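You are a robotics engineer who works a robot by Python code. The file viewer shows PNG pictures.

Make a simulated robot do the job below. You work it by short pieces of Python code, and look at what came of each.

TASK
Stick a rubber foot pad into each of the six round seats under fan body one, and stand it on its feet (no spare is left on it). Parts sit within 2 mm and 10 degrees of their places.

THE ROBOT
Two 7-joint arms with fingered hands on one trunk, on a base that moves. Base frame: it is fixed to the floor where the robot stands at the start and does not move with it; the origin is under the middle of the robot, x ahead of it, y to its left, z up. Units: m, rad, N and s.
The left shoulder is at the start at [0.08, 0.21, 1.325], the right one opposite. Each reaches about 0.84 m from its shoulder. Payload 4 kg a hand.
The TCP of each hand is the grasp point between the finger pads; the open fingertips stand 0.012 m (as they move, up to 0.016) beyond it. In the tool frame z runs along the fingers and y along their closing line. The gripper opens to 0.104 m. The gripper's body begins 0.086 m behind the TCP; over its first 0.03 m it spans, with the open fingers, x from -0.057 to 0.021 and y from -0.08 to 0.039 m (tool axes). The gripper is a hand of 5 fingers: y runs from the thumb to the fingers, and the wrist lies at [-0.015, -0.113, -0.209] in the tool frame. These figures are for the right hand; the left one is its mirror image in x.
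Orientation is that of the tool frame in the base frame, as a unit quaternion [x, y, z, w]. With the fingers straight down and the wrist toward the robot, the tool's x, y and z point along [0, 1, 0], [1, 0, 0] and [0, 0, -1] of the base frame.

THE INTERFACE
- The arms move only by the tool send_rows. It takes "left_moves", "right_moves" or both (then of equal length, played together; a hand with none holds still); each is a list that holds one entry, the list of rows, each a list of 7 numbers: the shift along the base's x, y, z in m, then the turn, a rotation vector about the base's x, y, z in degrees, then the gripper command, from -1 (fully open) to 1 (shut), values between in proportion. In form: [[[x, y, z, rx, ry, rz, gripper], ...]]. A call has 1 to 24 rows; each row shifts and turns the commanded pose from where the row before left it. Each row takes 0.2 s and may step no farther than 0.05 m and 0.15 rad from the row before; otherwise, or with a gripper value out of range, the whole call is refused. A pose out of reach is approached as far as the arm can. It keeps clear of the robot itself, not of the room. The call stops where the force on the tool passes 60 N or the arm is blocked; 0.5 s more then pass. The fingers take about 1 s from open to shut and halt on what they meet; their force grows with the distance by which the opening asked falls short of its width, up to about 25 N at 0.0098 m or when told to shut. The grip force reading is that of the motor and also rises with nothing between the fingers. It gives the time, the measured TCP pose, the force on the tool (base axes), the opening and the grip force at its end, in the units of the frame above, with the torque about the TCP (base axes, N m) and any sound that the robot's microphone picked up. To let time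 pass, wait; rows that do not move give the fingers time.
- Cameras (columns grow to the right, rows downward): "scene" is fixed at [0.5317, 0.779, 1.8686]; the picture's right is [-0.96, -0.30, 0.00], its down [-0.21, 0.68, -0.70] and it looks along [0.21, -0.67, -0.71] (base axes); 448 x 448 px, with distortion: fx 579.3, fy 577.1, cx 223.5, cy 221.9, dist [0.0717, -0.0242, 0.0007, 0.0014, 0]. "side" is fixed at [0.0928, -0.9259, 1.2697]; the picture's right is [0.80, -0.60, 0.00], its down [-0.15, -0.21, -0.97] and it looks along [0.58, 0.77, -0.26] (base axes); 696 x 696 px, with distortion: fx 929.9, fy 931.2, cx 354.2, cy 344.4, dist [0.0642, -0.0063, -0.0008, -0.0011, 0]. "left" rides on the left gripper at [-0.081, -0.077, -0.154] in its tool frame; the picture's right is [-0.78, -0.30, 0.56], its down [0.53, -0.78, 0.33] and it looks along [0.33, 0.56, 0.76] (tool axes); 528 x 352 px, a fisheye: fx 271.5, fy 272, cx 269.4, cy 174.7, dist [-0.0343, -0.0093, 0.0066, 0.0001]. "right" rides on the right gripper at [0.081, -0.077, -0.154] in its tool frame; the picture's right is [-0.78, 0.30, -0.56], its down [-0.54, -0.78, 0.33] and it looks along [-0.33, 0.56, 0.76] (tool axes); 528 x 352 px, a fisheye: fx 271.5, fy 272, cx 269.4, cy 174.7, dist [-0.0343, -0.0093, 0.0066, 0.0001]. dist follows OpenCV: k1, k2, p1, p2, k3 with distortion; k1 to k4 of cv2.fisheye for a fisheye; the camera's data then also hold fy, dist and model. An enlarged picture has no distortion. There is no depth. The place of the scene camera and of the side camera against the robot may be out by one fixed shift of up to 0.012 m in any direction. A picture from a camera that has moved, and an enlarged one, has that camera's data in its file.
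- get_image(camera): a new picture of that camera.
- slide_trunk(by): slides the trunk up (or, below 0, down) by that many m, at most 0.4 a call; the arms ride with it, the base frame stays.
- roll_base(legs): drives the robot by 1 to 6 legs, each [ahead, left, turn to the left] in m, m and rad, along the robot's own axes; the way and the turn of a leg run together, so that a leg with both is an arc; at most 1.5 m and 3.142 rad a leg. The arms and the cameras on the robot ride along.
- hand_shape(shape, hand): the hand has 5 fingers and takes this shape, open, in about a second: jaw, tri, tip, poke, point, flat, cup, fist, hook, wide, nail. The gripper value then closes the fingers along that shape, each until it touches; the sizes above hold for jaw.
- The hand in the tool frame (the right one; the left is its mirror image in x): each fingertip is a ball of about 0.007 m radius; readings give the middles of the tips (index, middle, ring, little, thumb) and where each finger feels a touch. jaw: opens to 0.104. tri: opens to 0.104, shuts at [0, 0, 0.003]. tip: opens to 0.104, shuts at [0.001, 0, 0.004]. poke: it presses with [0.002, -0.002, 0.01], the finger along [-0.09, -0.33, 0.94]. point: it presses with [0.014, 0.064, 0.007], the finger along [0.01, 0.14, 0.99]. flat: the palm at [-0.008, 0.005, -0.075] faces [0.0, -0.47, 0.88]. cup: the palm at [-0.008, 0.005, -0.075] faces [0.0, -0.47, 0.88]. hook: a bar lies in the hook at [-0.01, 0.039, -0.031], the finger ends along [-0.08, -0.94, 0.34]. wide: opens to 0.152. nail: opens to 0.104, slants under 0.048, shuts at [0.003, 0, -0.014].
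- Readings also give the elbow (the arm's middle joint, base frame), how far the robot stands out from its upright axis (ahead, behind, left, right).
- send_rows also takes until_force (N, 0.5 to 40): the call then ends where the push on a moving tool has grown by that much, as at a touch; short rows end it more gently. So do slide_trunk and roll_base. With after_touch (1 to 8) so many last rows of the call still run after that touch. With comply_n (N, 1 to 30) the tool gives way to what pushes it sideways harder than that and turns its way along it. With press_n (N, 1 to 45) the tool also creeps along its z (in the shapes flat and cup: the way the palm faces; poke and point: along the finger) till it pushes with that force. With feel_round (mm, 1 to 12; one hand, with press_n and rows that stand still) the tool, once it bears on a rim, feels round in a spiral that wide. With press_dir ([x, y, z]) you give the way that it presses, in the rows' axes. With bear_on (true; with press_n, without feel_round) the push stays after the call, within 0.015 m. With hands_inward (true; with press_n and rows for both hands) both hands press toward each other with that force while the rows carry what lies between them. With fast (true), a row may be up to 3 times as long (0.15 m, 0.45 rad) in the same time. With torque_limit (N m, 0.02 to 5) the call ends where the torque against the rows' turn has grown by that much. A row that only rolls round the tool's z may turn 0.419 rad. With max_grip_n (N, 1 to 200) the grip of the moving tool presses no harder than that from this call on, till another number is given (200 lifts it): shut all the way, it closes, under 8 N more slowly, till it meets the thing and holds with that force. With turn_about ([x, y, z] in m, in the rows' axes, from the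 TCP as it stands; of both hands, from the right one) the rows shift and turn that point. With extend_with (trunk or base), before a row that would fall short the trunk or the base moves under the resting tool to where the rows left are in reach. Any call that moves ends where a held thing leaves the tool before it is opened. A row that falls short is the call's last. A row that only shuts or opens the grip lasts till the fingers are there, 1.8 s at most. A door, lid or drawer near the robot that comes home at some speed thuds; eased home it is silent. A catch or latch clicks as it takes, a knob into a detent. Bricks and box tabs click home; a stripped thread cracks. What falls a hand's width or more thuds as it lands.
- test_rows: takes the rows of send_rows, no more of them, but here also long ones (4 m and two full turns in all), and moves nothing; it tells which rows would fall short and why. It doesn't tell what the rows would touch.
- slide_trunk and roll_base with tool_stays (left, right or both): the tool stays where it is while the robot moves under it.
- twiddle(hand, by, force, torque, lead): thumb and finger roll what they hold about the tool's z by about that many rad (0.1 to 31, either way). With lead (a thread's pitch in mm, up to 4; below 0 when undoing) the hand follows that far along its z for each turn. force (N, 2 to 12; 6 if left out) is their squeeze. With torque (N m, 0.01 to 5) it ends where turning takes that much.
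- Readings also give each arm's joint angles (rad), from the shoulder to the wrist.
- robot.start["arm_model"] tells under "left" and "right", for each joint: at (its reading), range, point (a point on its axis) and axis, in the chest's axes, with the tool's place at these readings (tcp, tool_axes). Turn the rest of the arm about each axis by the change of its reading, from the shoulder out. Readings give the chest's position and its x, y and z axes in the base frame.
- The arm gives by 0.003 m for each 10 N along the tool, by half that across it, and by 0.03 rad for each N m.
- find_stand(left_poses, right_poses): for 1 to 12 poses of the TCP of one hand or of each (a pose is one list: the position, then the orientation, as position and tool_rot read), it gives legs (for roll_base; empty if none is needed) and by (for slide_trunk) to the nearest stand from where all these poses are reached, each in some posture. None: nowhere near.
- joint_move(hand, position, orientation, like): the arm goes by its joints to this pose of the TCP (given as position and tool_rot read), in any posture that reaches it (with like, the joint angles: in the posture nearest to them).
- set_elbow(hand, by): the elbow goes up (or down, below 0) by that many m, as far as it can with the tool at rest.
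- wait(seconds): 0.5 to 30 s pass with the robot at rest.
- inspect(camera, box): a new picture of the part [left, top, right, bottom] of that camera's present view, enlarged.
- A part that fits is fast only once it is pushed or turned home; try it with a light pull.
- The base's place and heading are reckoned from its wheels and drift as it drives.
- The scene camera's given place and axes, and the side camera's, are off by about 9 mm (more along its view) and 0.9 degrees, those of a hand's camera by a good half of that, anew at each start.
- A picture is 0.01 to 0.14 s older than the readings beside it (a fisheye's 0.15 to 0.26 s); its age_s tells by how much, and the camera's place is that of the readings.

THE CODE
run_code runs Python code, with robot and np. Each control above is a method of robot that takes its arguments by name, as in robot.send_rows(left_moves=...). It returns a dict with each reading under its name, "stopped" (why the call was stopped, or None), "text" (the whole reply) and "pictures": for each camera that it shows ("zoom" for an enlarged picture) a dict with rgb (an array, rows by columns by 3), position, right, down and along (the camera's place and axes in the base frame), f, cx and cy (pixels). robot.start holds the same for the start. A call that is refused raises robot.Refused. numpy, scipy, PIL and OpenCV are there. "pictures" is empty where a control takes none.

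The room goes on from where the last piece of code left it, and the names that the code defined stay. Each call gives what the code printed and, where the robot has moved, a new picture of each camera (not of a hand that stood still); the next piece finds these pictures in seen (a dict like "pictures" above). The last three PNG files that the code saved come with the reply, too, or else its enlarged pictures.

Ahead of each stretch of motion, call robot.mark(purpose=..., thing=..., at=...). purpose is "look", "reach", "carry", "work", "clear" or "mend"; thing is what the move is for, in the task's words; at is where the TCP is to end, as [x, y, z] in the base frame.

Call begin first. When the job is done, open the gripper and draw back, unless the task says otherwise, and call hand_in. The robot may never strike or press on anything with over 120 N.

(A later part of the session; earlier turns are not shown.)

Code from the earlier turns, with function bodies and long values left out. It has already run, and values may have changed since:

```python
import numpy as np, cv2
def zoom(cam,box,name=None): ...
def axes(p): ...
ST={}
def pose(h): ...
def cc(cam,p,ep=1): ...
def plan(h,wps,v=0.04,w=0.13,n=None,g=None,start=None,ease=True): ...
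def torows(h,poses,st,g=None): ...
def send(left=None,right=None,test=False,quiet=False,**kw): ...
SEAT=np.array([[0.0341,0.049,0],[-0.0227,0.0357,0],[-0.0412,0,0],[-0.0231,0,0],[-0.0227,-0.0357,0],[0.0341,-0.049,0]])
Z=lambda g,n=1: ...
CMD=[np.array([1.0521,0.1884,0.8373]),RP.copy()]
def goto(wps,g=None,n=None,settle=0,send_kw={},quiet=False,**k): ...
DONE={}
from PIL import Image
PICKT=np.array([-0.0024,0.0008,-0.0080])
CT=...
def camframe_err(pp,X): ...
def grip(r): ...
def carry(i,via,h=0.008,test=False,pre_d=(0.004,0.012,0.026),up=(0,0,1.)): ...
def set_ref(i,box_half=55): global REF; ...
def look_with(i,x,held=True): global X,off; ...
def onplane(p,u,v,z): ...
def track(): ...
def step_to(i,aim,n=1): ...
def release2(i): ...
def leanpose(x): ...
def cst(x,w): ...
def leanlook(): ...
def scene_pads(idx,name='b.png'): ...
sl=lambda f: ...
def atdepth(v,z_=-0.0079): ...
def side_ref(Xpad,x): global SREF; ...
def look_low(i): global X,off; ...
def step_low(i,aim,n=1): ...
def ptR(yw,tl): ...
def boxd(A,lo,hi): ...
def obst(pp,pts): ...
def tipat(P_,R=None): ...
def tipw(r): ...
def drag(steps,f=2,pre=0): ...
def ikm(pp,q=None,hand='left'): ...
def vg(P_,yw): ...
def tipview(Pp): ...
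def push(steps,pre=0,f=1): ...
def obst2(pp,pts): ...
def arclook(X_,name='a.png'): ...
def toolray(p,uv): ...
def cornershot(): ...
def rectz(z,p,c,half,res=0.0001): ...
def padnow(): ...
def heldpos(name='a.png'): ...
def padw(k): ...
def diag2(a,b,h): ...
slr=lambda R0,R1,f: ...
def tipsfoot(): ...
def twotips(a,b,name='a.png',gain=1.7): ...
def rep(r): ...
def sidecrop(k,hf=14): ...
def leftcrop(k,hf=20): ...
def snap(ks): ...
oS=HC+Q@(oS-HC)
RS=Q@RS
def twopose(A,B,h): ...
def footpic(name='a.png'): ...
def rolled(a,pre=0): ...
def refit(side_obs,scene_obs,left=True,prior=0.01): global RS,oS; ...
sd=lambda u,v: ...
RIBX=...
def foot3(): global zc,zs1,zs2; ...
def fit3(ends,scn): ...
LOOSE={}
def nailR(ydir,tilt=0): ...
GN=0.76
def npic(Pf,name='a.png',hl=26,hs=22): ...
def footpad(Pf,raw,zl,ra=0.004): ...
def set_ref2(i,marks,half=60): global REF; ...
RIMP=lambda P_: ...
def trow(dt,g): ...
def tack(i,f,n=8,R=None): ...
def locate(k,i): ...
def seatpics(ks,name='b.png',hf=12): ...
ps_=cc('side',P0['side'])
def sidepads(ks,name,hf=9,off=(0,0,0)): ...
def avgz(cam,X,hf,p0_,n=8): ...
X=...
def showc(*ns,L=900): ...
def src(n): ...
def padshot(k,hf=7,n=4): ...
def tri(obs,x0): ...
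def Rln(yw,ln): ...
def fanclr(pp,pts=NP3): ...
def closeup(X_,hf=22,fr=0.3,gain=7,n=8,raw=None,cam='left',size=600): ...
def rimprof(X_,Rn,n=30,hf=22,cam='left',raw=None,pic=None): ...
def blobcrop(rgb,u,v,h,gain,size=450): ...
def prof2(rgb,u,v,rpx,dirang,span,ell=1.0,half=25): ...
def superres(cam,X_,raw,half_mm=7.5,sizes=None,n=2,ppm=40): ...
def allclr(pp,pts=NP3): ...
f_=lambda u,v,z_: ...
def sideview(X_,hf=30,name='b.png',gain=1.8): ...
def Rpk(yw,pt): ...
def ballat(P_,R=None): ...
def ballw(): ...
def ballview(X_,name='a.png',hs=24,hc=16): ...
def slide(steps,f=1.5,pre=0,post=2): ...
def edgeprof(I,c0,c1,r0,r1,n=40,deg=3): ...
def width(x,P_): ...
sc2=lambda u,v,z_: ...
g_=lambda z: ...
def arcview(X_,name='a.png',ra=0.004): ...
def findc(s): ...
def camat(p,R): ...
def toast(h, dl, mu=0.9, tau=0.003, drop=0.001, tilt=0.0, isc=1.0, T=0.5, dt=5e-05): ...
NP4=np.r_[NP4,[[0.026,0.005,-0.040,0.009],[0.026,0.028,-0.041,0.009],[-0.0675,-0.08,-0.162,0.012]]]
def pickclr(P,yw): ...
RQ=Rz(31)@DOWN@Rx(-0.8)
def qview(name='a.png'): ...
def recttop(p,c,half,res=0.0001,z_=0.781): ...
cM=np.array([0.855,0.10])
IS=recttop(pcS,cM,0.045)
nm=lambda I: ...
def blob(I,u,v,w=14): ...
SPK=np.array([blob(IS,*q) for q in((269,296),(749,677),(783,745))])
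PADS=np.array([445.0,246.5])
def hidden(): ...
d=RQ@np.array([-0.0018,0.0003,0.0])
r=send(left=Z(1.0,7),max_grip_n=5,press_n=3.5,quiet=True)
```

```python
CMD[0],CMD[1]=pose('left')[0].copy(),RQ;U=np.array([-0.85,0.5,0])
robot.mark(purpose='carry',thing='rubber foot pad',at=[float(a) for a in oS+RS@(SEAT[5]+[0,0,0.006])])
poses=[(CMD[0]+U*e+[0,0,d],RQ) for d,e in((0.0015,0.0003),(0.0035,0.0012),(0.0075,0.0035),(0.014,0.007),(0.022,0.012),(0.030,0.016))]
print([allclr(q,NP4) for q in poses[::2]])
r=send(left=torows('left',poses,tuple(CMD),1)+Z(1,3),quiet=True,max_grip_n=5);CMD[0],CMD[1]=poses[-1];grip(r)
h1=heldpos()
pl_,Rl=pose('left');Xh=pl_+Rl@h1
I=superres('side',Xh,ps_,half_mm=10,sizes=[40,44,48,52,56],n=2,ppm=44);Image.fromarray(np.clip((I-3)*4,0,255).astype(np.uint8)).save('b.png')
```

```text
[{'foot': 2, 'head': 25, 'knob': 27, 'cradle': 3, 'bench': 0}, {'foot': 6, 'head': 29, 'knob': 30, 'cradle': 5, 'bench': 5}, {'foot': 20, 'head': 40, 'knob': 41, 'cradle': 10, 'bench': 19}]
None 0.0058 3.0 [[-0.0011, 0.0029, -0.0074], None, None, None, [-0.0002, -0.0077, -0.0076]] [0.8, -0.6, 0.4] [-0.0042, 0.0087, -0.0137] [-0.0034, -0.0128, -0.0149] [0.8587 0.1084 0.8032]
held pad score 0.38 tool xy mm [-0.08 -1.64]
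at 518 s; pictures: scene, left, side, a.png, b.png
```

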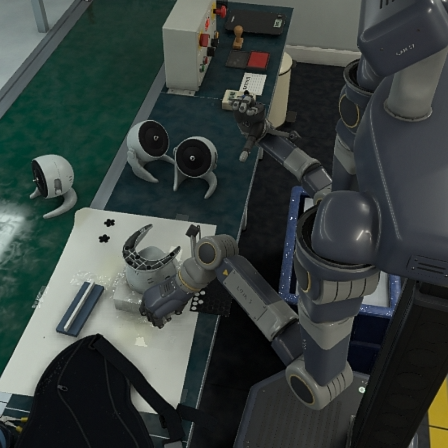

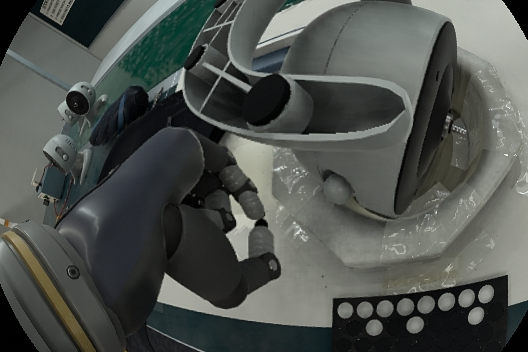

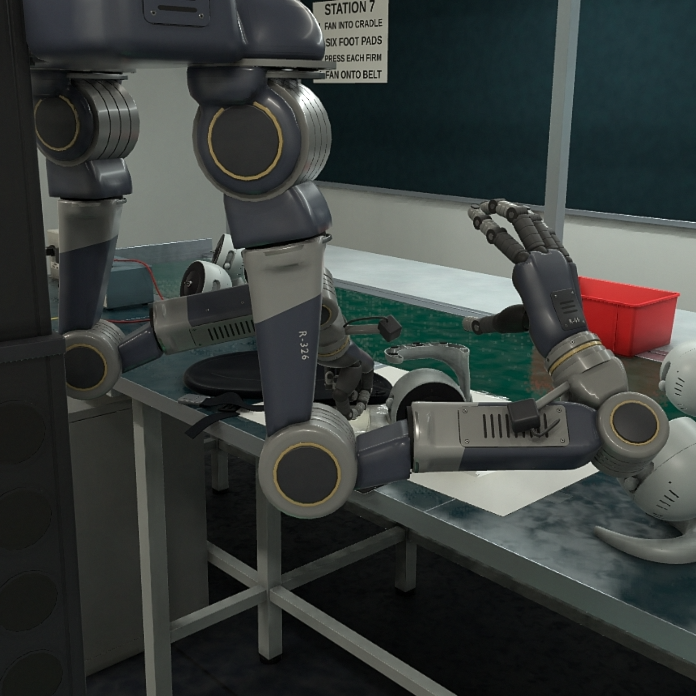

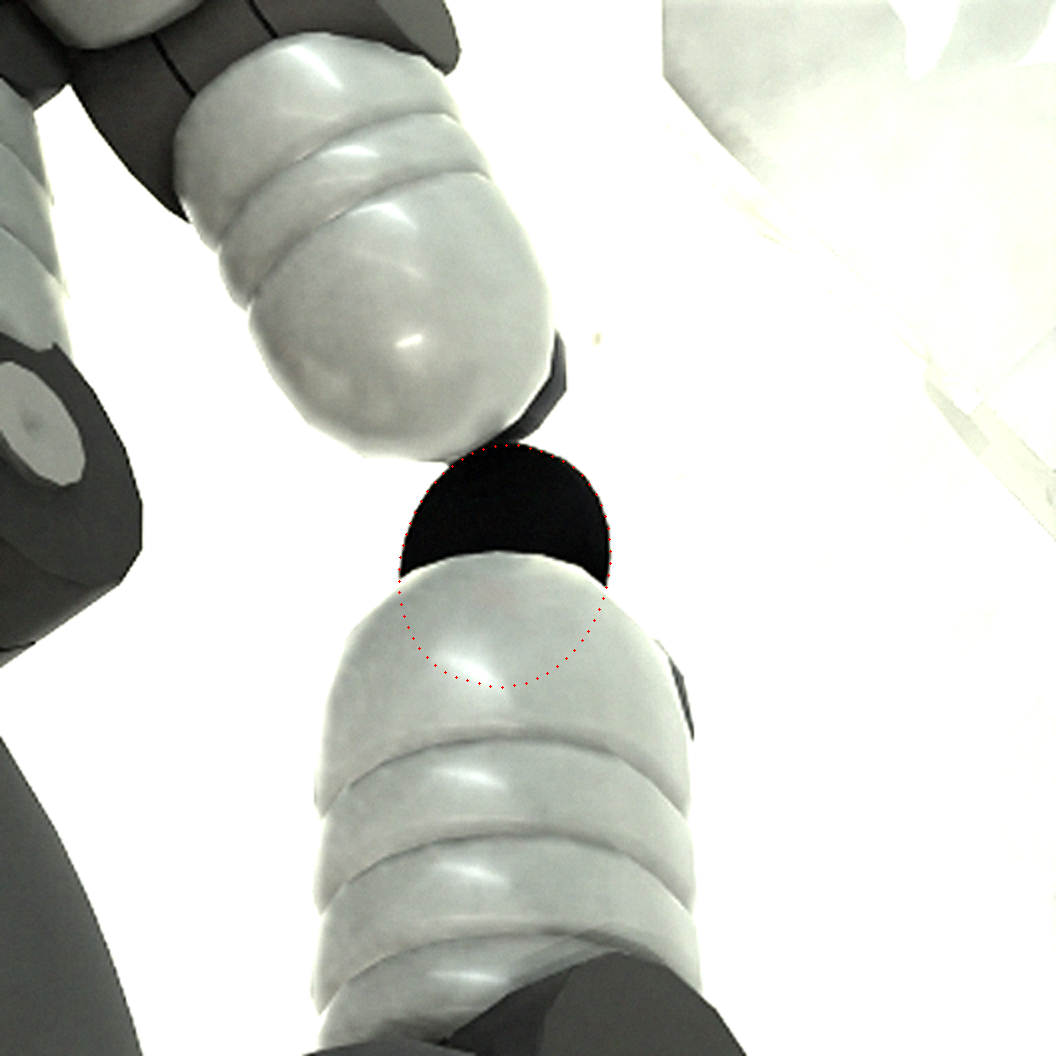

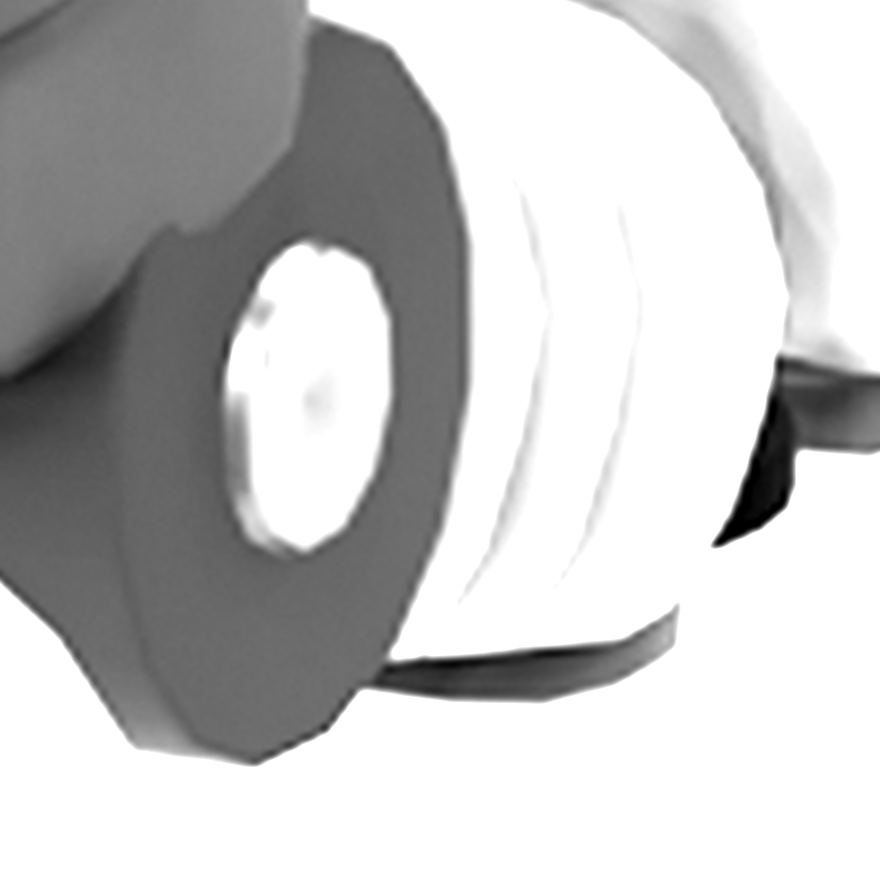

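```python
rawL=cc('left',robot.get_image(camera='left')['pictures']['left'])
Xh=rawL['position']+axes(rawL).T@(CT[0]@(h1+[-0.0013,0.0019,0.0006])+CT[1])
I=superres('left',Xh,rawL,half_mm=7.5,sizes=[60,64,68,72,76,80],n=8,ppm=60);print(np.percentile(I,[1,5,10]))
Image.fromarray(np.clip((I-0.5)*36,0,255).astype(np.uint8)).save('a.png')
```

```text
[1.0595 2.8034 3.3404]
at 518 s; pictures: a.png
```

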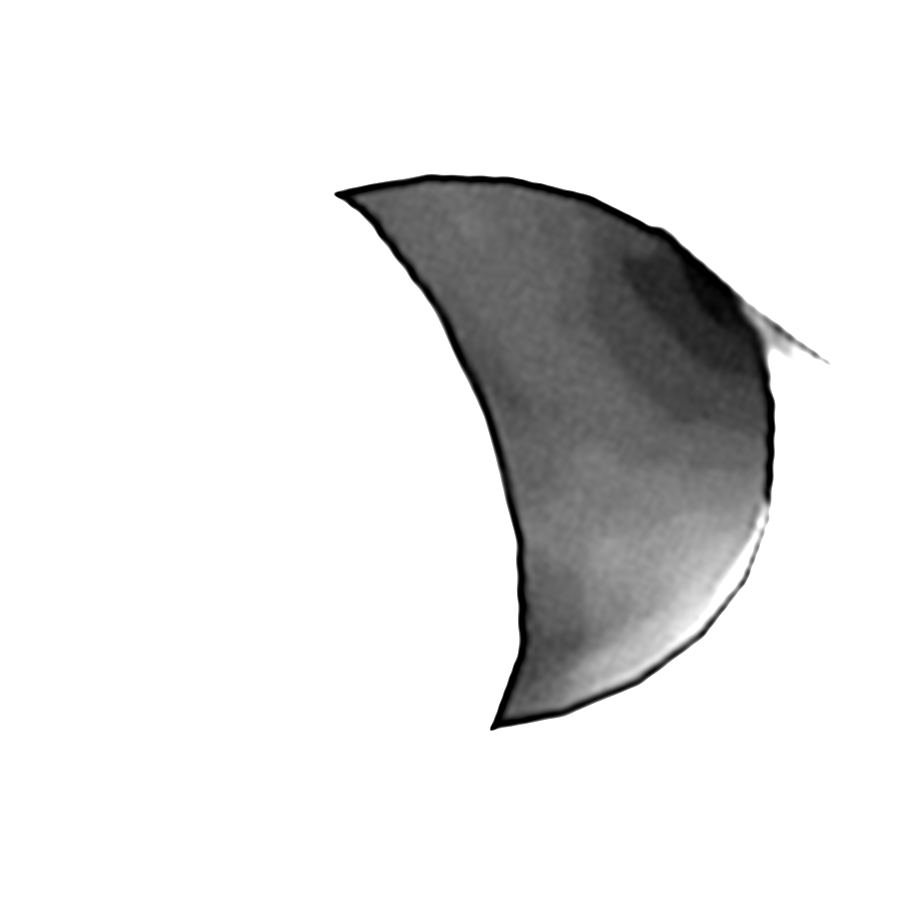

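```python
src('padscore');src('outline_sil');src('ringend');print({k:np.round(v_*1e3,1).tolist() for k,v_ in DONE.items()})
DONE[1]=np.array([-0.0004,0.0013,-0.001]);DONE[2]=np.array([-0.001,0.0008,-0.001]);DONE[4]=np.array([0.0002,0.0006,-0.001])
foot3()
```

```text
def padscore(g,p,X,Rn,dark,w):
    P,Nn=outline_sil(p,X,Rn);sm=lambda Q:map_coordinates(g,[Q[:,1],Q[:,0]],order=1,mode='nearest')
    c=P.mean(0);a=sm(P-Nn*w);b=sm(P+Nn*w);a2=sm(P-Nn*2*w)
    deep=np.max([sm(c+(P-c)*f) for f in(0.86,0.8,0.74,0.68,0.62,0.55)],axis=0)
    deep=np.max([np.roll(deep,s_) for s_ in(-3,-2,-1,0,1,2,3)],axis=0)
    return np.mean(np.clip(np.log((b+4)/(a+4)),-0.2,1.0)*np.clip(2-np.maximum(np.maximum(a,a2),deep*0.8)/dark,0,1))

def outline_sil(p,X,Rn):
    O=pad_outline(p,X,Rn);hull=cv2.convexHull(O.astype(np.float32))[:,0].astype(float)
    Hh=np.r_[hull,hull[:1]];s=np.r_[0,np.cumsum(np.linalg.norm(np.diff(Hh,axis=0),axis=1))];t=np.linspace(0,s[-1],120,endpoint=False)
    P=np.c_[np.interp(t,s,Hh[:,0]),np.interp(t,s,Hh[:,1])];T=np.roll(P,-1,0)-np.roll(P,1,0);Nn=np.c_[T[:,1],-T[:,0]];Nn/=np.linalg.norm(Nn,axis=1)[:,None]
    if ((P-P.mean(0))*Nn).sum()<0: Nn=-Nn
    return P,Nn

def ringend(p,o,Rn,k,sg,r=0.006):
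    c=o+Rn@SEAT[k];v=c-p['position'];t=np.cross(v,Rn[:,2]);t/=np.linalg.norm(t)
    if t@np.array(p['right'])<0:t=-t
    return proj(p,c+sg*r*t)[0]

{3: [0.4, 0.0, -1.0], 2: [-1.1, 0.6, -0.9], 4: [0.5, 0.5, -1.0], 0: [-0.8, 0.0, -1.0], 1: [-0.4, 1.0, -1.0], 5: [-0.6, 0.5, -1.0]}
at 518 s; pictures: a.png, b.png
```

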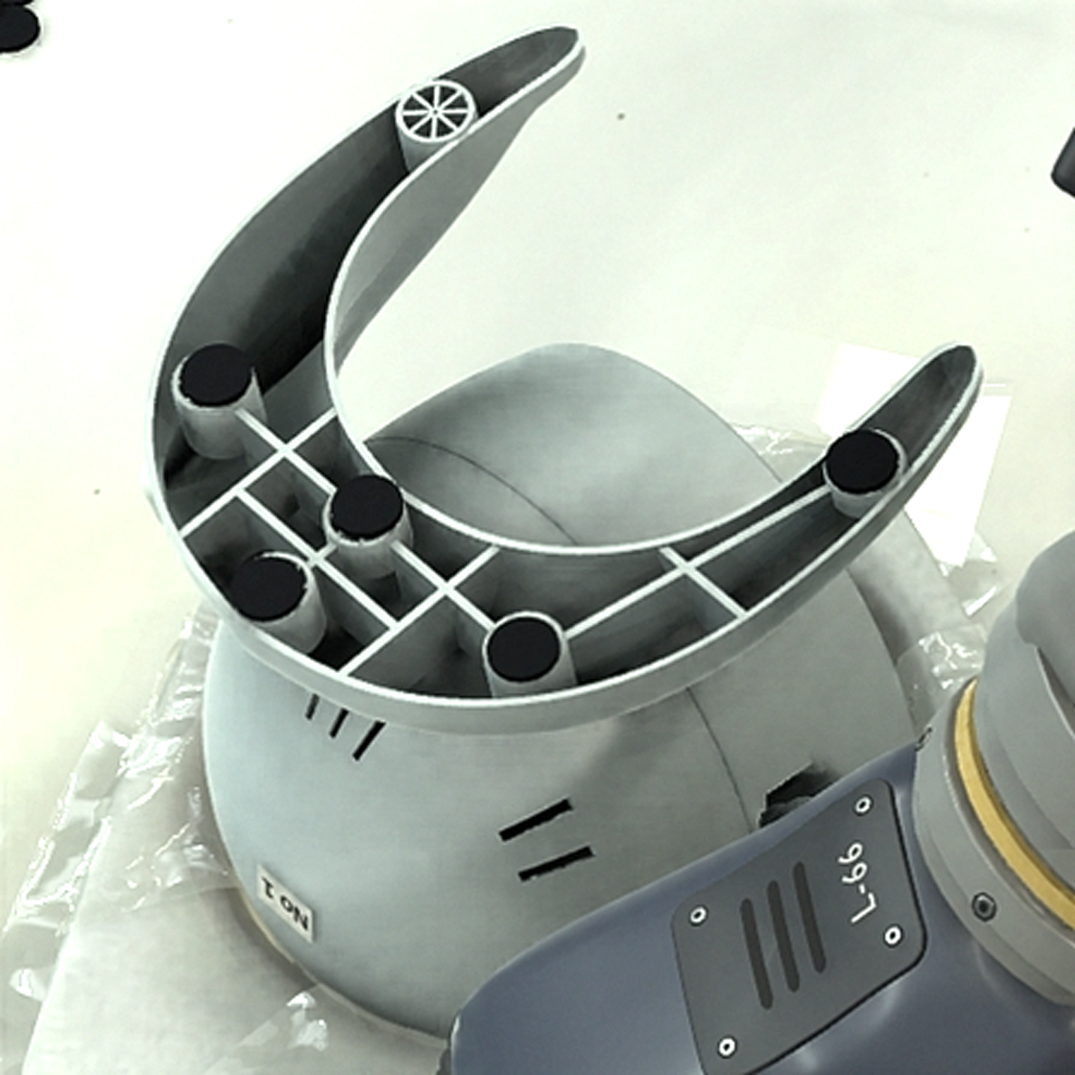

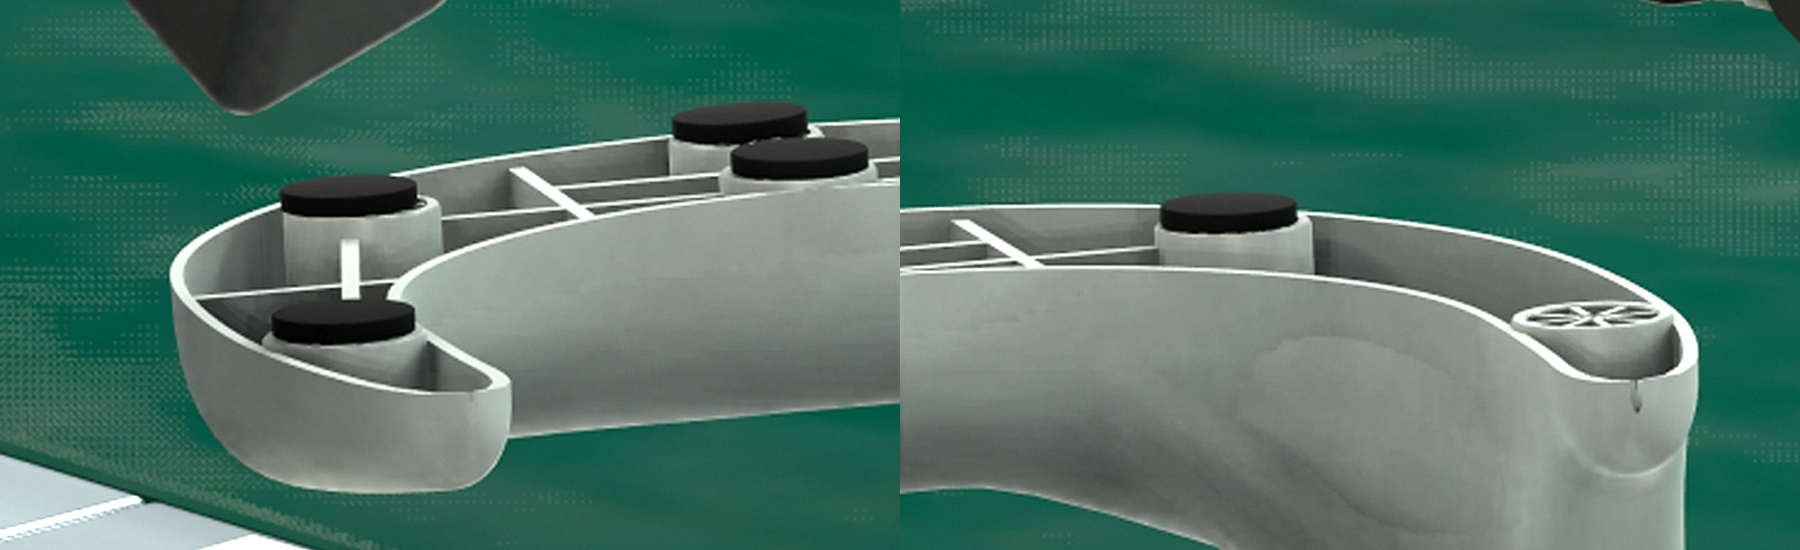

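```python
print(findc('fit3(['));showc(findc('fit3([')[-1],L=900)
oS_old,RS_old=oS.copy(),RS.copy()
pc_=fit3([(0,-1,263,340),(0,1,427,330),(1,1,441,203),(2,1,823,130),(3,-1,720,181),(3,1,877,168),(4,-1,1155,226),(4,1,1312,218),(5,-1,1512,321),(5,1,1673,312)],
 [(SEAT[5],435.5,111.5,0.4),(RIBX['a'],286,451,0.6),(RIBX['b'],444,586,0.6),(RIBX['c'],684,567,0.6),(RIBX['d'],318,558,1.0)])
for k,(u_,v_) in {0:(862,461),1:(525,647),2:(270,587),3:(366,507),4:(216,376)}.items():
    P_=onplane(pc_,(u_+.5)/2.4-.5,(v_+.5)/2.4-.5,-0.001);print(k,np.round((P_-SEAT[k])[:2]*1e3,1))
```

```text
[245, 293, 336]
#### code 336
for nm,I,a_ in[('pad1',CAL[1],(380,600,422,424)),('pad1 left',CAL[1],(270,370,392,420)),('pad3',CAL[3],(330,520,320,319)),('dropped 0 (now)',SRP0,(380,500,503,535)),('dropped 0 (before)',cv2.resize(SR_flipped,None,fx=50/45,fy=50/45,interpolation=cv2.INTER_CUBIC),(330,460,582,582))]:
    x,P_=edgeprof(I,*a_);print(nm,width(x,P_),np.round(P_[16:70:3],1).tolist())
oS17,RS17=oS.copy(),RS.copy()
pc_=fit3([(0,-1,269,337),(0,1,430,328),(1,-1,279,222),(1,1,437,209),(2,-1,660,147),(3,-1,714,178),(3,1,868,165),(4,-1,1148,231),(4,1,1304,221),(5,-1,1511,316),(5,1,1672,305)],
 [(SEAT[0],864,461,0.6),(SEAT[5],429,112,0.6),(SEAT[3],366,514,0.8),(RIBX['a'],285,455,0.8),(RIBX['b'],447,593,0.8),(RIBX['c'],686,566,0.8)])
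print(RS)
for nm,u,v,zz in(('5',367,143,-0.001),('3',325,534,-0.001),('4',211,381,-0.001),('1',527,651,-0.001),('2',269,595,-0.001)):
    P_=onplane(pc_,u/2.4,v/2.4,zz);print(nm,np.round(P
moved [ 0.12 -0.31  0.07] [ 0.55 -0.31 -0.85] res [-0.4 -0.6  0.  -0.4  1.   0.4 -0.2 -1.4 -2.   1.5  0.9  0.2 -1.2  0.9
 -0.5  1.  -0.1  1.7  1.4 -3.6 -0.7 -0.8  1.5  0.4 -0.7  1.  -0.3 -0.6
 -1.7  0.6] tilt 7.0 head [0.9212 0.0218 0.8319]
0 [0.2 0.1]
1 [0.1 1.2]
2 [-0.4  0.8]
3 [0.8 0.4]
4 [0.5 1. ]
at 518 s; pictures: none, as the robot has not moved
```

```python
n_=-RS[:,2];R5s=nailR((-0.03,-1),-0.3);PADT=np.array([h1[0],h1[1],-0.0078])
hov=oS+RS@SEAT[5]+n_*0.021+R5s@np.array([0.007,0,0])-R5s@PADT
wps=[(np.array([0.858,0.106,0.86]),slr(RQ,R5s,0.15)),(np.array([0.868,0.098,0.925]),slr(RQ,R5s,0.42)),(np.array([0.905,0.06,0.948]),slr(RQ,R5s,0.7)),(hov+np.array([-0.012,0.012,0.007]),slr(RQ,R5s,0.95)),(hov,R5s)]
poses,st=plan('left',wps,start=tuple(CMD),v=0.024,w=0.1)
q0=np.array(ST['left_joint angles']);q=q0;ok=True
for pp in poses:
    e,m,q=ikm(pp,q);c=allclr(pp,NP4);print(np.round(pp[0],3),c,round(e,4),round(m,2));ok&=min(c.values())>=10 and e<1e-3
if ok:
    r=goto(wps,g=1,v=0.024,w=0.1,settle=3,quiet=True,send_kw=dict(max_grip_n=5));grip(r)
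    tipF=np.array([0.0604,-0.0445,0.0007]);set_ref2(5,[tipF+[-0.001,0,0],tipF+[-0.0025,-0.0005,0]],half=52)
    h1=heldpos(None);PADT=np.array([h1[0],h1[1],-0.0078]);x=track();SAMP=[];look_with(5,x)
    I=superres('side',X,ps_,half_mm=8,sizes=[40,44,48,52,56],n=3,ppm=56);Image.fromarray(np.clip((I[220:680]-3)*9,0,255).astype(np.uint8)).save('c.png')
```

```text
[0.859 0.109 0.816] {'foot': 32, 'head': 41, 'knob': 50, 'cradle': 14, 'bench': 41} 0.0 0.52
[0.858 0.108 0.84 ] {'foot': 32, 'head': 41, 'knob': 51, 'cradle': 29, 'bench': 64} 0.0 0.49
[0.858 0.106 0.863] {'foot': 31, 'head': 46, 'knob': 57, 'cradle': 50, 'bench': 88} 0.0 0.46
[0.86  0.104 0.887] {'foot': 28, 'head': 55, 'knob': 70, 'cradle': 72, 'bench': 112} 0.0 0.44
[0.864 0.101 0.911] {'foot': 25, 'head': 67, 'knob': 85, 'cradle': 95, 'bench': 136} 0.0 0.41
[0.869 0.097 0.928] {'foot': 30, 'head': 75, 'knob': 96, 'cradle': 112, 'bench': 152} 0.0 0.4
[0.881 0.086 0.939] {'foot': 33, 'head': 75, 'knob': 101, 'cradle': 123, 'bench': 164} 0.0 0.39
[0.897 0.07  0.947] {'foot': 37, 'head': 74, 'knob': 104, 'cradle': 130, 'bench': 171} 0.0 0.4
[0.911 0.052 0.948] {'foot': 37, 'head': 69, 'knob': 104, 'cradle': 132, 'bench': 173} 0.0 0.43
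[0.923 0.032 0.948] {'foot': 36, 'head': 66, 'knob': 102, 'cradle': 131, 'bench': 172} 0.0 0.46
[0.935 0.011 0.947] {'foot': 32, 'head': 64, 'knob': 104, 'cradle': 130, 'bench': 171} 0.0 0.49
[ 0.95  -0.007  0.943] {'foot': 25, 'head': 63, 'knob': 107, 'cradle': 127, 'bench': 168} 0.0 0.52
[ 0.957 -0.014  0.939] {'foot': 20, 'head': 59, 'knob': 107, 'cradle': 122, 'bench': 163} 0.0 0.55
None 0.0059 2.6 [[-0.0007, 0.003, -0.0076], None, None, None, [-0.0012, -0.0067, -0.0086]] [0.3, -0.6, -0.2] [-0.0042, 0.0087, -0.0137] [-0.0034, -0.0128, -0.0149] [ 0.9558 -0.0157  0.9384]
seat score 8.6 cam [0.6 0.1 0.3]
held pad score 0.37 tool xy mm [-0.2  -1.68]
mark 1.0 [0.6  0.84]; mark 1.0 [0.6  0.84]; cam [0.5 0.1 0.3] [-0.1 -0.   0.  -0. ]
pad rel. seat 5 mm (foot axes) [ -5.7   -1.55 -20.16] tilt 1.2 score 1.22
at 521 s; pictures: scene, left, side, b.png, a.png, c.png
```

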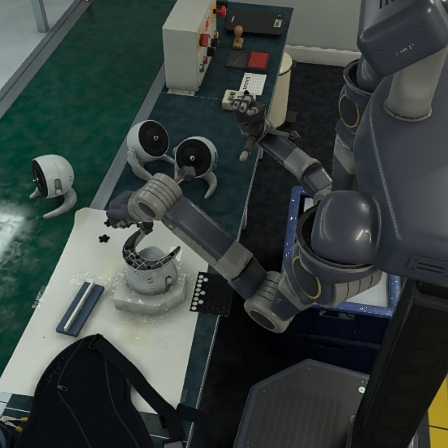

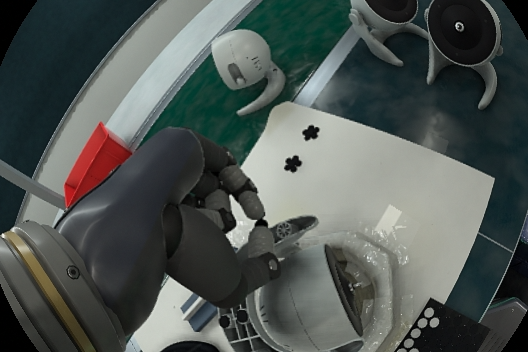

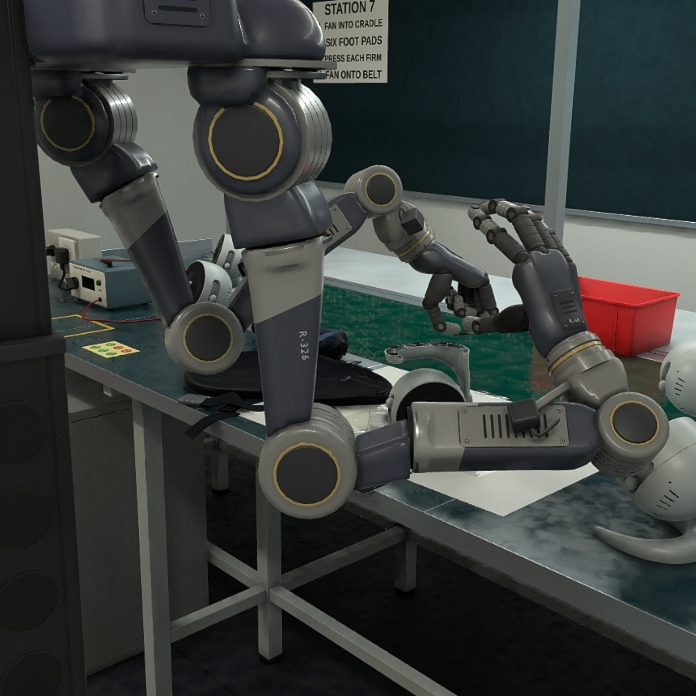

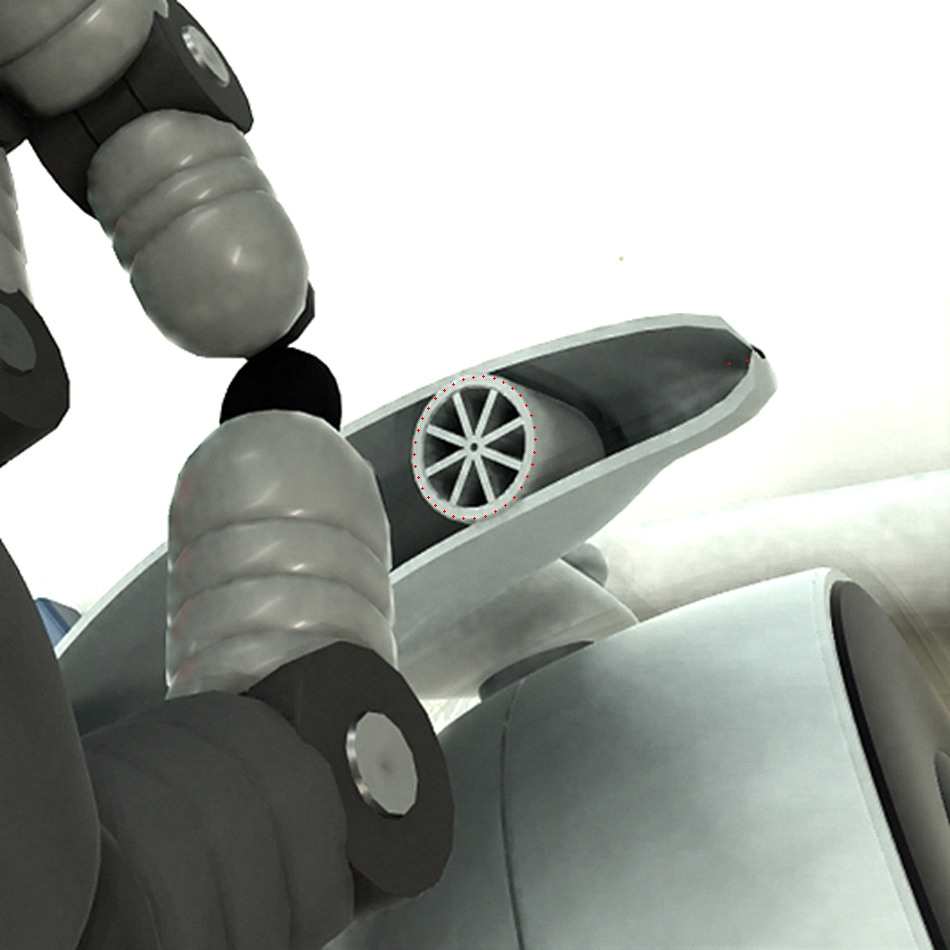

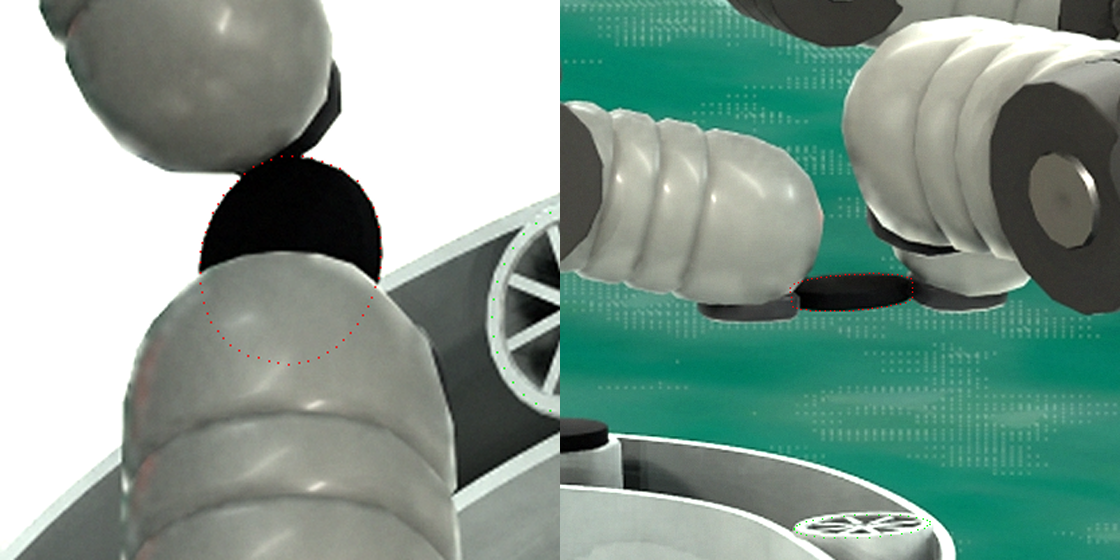

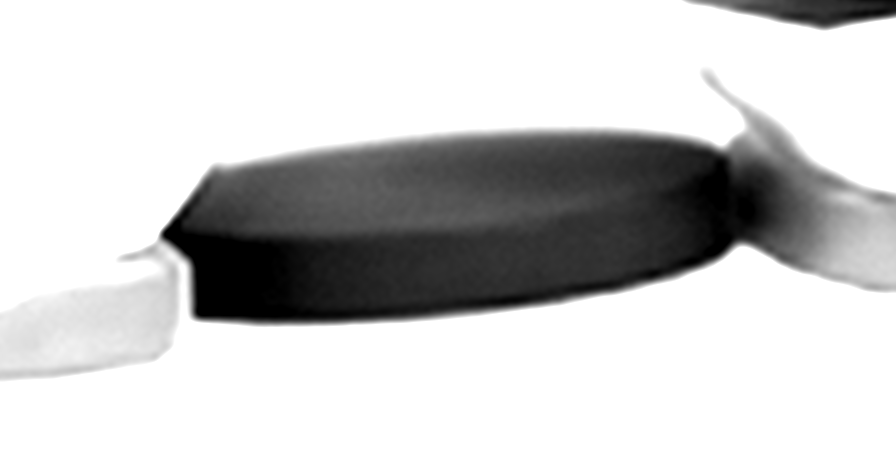

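```python
land=step_to(5,(0.0003,0,-0.0058),n=3)
```

```text
step mm [ 6.   1.6 14.4]
F [-0.23, -0.02, 0.01] 0.0059 3.1
mark 0.98 [1.32 1.44]; mark 0.97 [1.32 1.44]; cam [0.9 0.3 0.5] [-0.1 -0.   0.1 -0. ]
pad rel. seat 5 mm (foot axes) [ 0.84  1.28 -5.97] tilt 1.0 score 1.17
would land [-0.8  1.5]
at 522 s; pictures: scene, left, side, a.png
```

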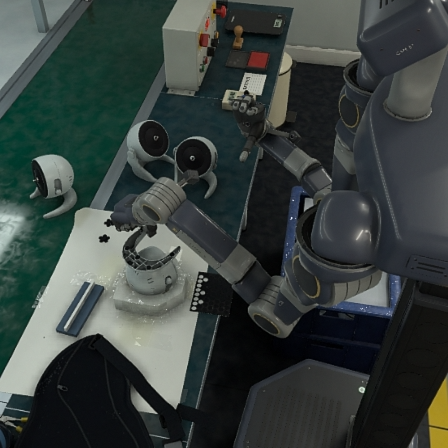

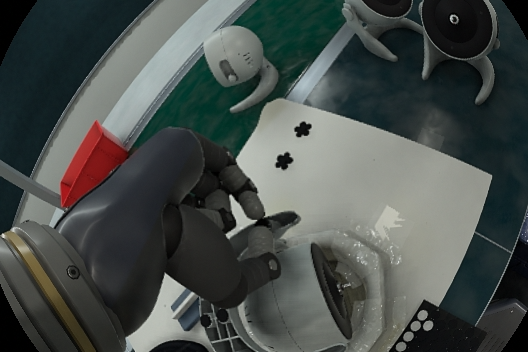

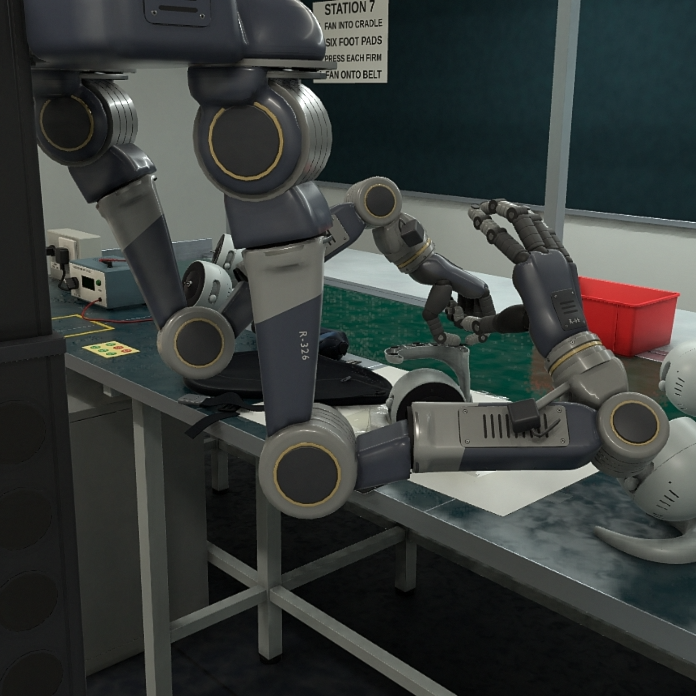

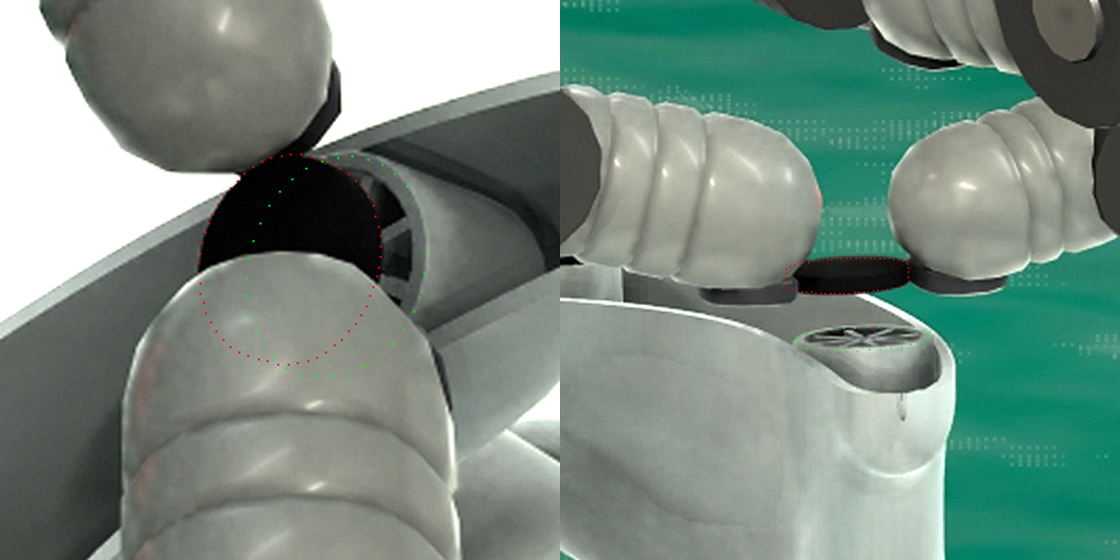

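```python
land=step_to(5,(0.0002,0.0,-0.0024),n=2)
```

```text
step mm [-0.5 -0.9  3.5]
F [-0.03, -0.18, -0.02] 0.0059 3.1
mark 0.98 [0.36 0.48]; mark 0.97 [0.24 0.48]; cam [0.4 0.1 0. ] [-0.9  0.5  0.9 -0.5]
pad rel. seat 5 mm (foot axes) [-0.38 -1.15 -1.33] tilt 5.9 score 1.13
would land [-0.5 -1.1]
at 523 s; pictures: scene, left, side, a.png
```

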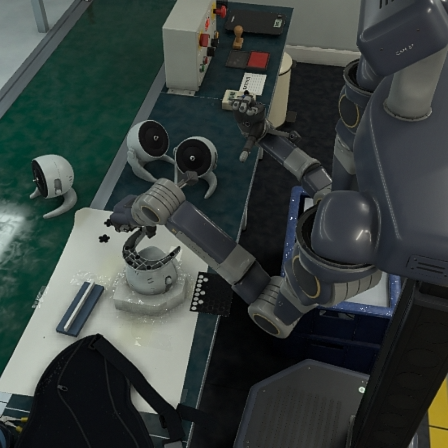

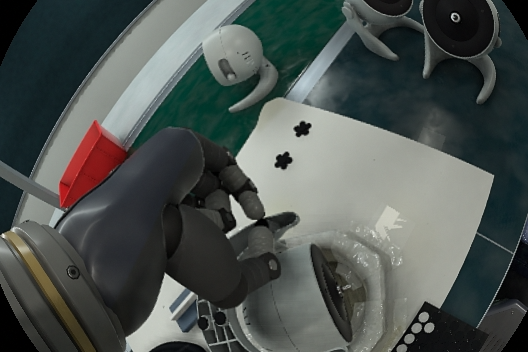

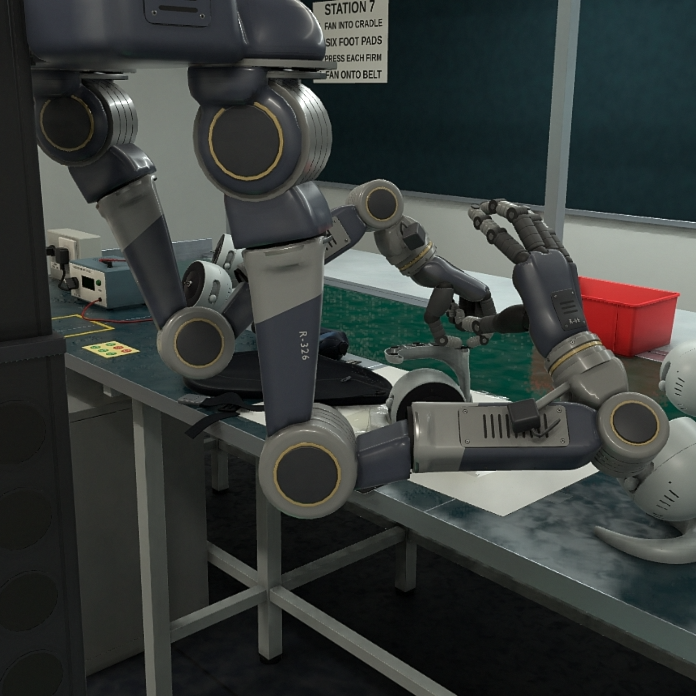

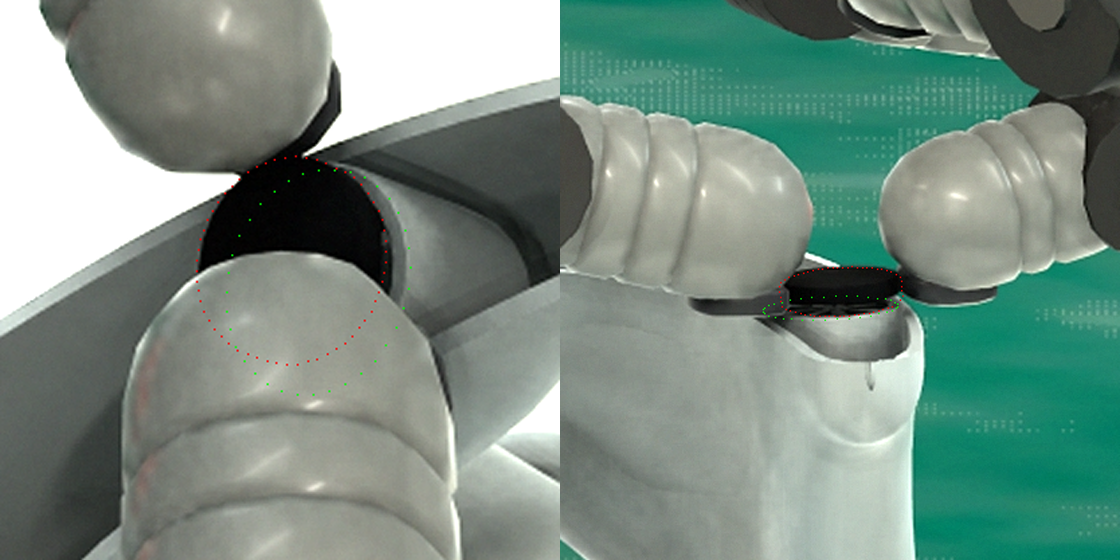

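```python
r=goto([(CMD[0]+RS@np.array([0.0002,0.0008,0.0]),R5s)],g=1,n=1,settle=3,quiet=True);grip(r)
x=track();look_with(5,x)
```

```text
None 0.0059 3.2 [[-0.0012, 0.0026, -0.0086], None, None, None, [-0.0014, -0.0066, -0.0074]] [-0.5, -0.4, -0.1] [-0.0042, 0.0087, -0.0137] [-0.0034, -0.0128, -0.0149] [ 0.9512 -0.0243  0.9213]
mark 0.98 [-0.6   0.36]; mark 0.97 [-0.6   0.36]; cam [ 0.1 -0.5  0. ] [ 0. -0. -0. -0.]
pad rel. seat 5 mm (foot axes) [ 1.07  0.02 -2.29] tilt 1.1 score 1.14
at 524 s; pictures: scene, side, a.png
```

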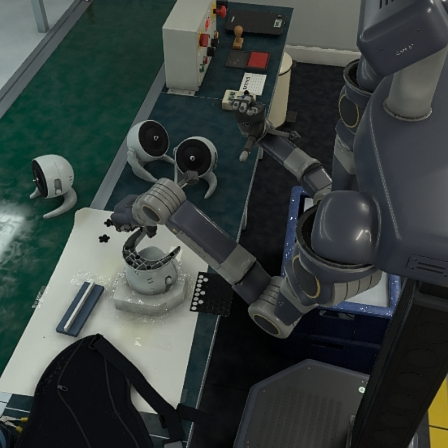

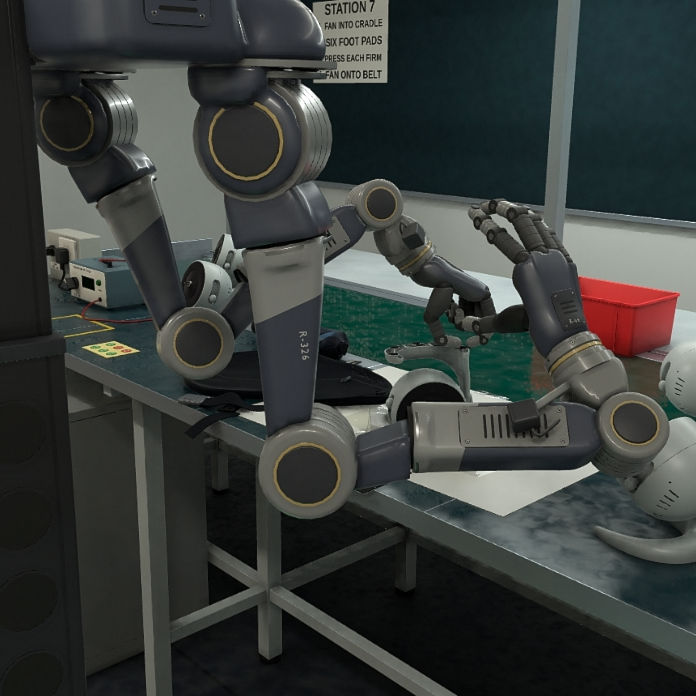

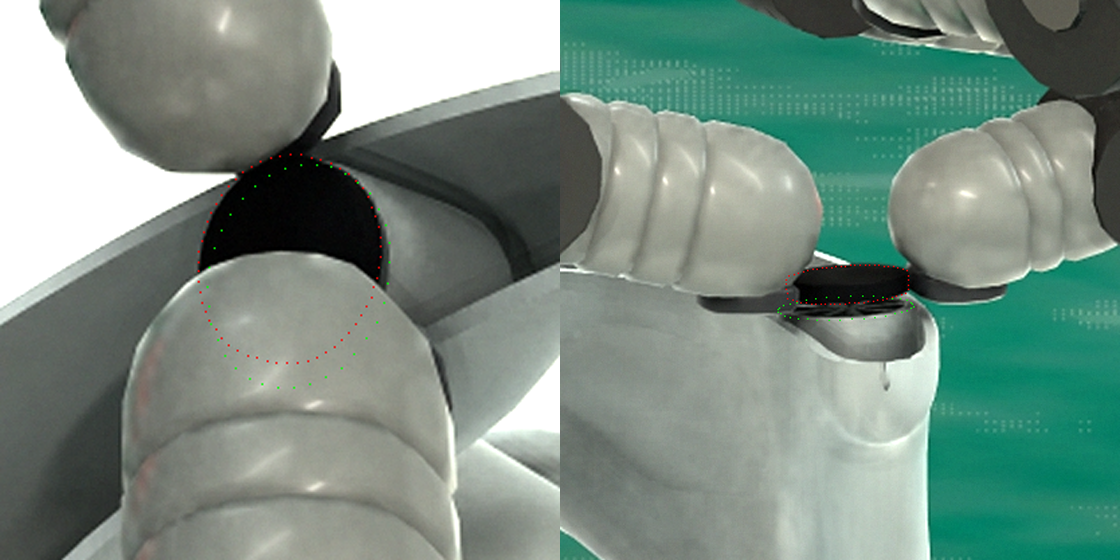

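```python
r=send(left=Z(0.65,3),quiet=True);grip(r);look_with(5,track(),held=False)
ims=[]
for X_ in(X,oS+RS@LOOSE[4]):
    I=superres('side',X_,ps_,half_mm=8,sizes=[40,44,48,52,56],n=3,ppm=56);ims.append(np.clip((I[220:680]-3)*5,0,255).astype(np.uint8))
Image.fromarray(np.hstack(ims)).save('a.png')
rawL=cc('left',robot.get_image(camera='left')['pictures']['left'])
I=superres('left',X,rawL,half_mm=8.5,sizes=[60,64,68,72,76,80],n=3,ppm=50)
Image.fromarray(np.clip((I-1)*20,0,255).astype(np.uint8)).save('c.png')
```

```text
None 0.0177 0.0 None [0.2, 0.5, 0.0] [-0.0031, 0.0163, -0.0128] [-0.0028, -0.0167, -0.0156] [ 0.9512 -0.0243  0.9213]
mark 0.98 [-0.48  0.36]; mark 0.97 [-0.48  0.36]; cam [ 0.1 -0.4  0. ] [ 0. -0. -0. -0.]
pad rel. seat 5 mm (foot axes) [ 0.94  0.1  -0.97] tilt 0.3 score 1.73
at 526 s; pictures: scene, left, side, b.png, a.png, c.png
```

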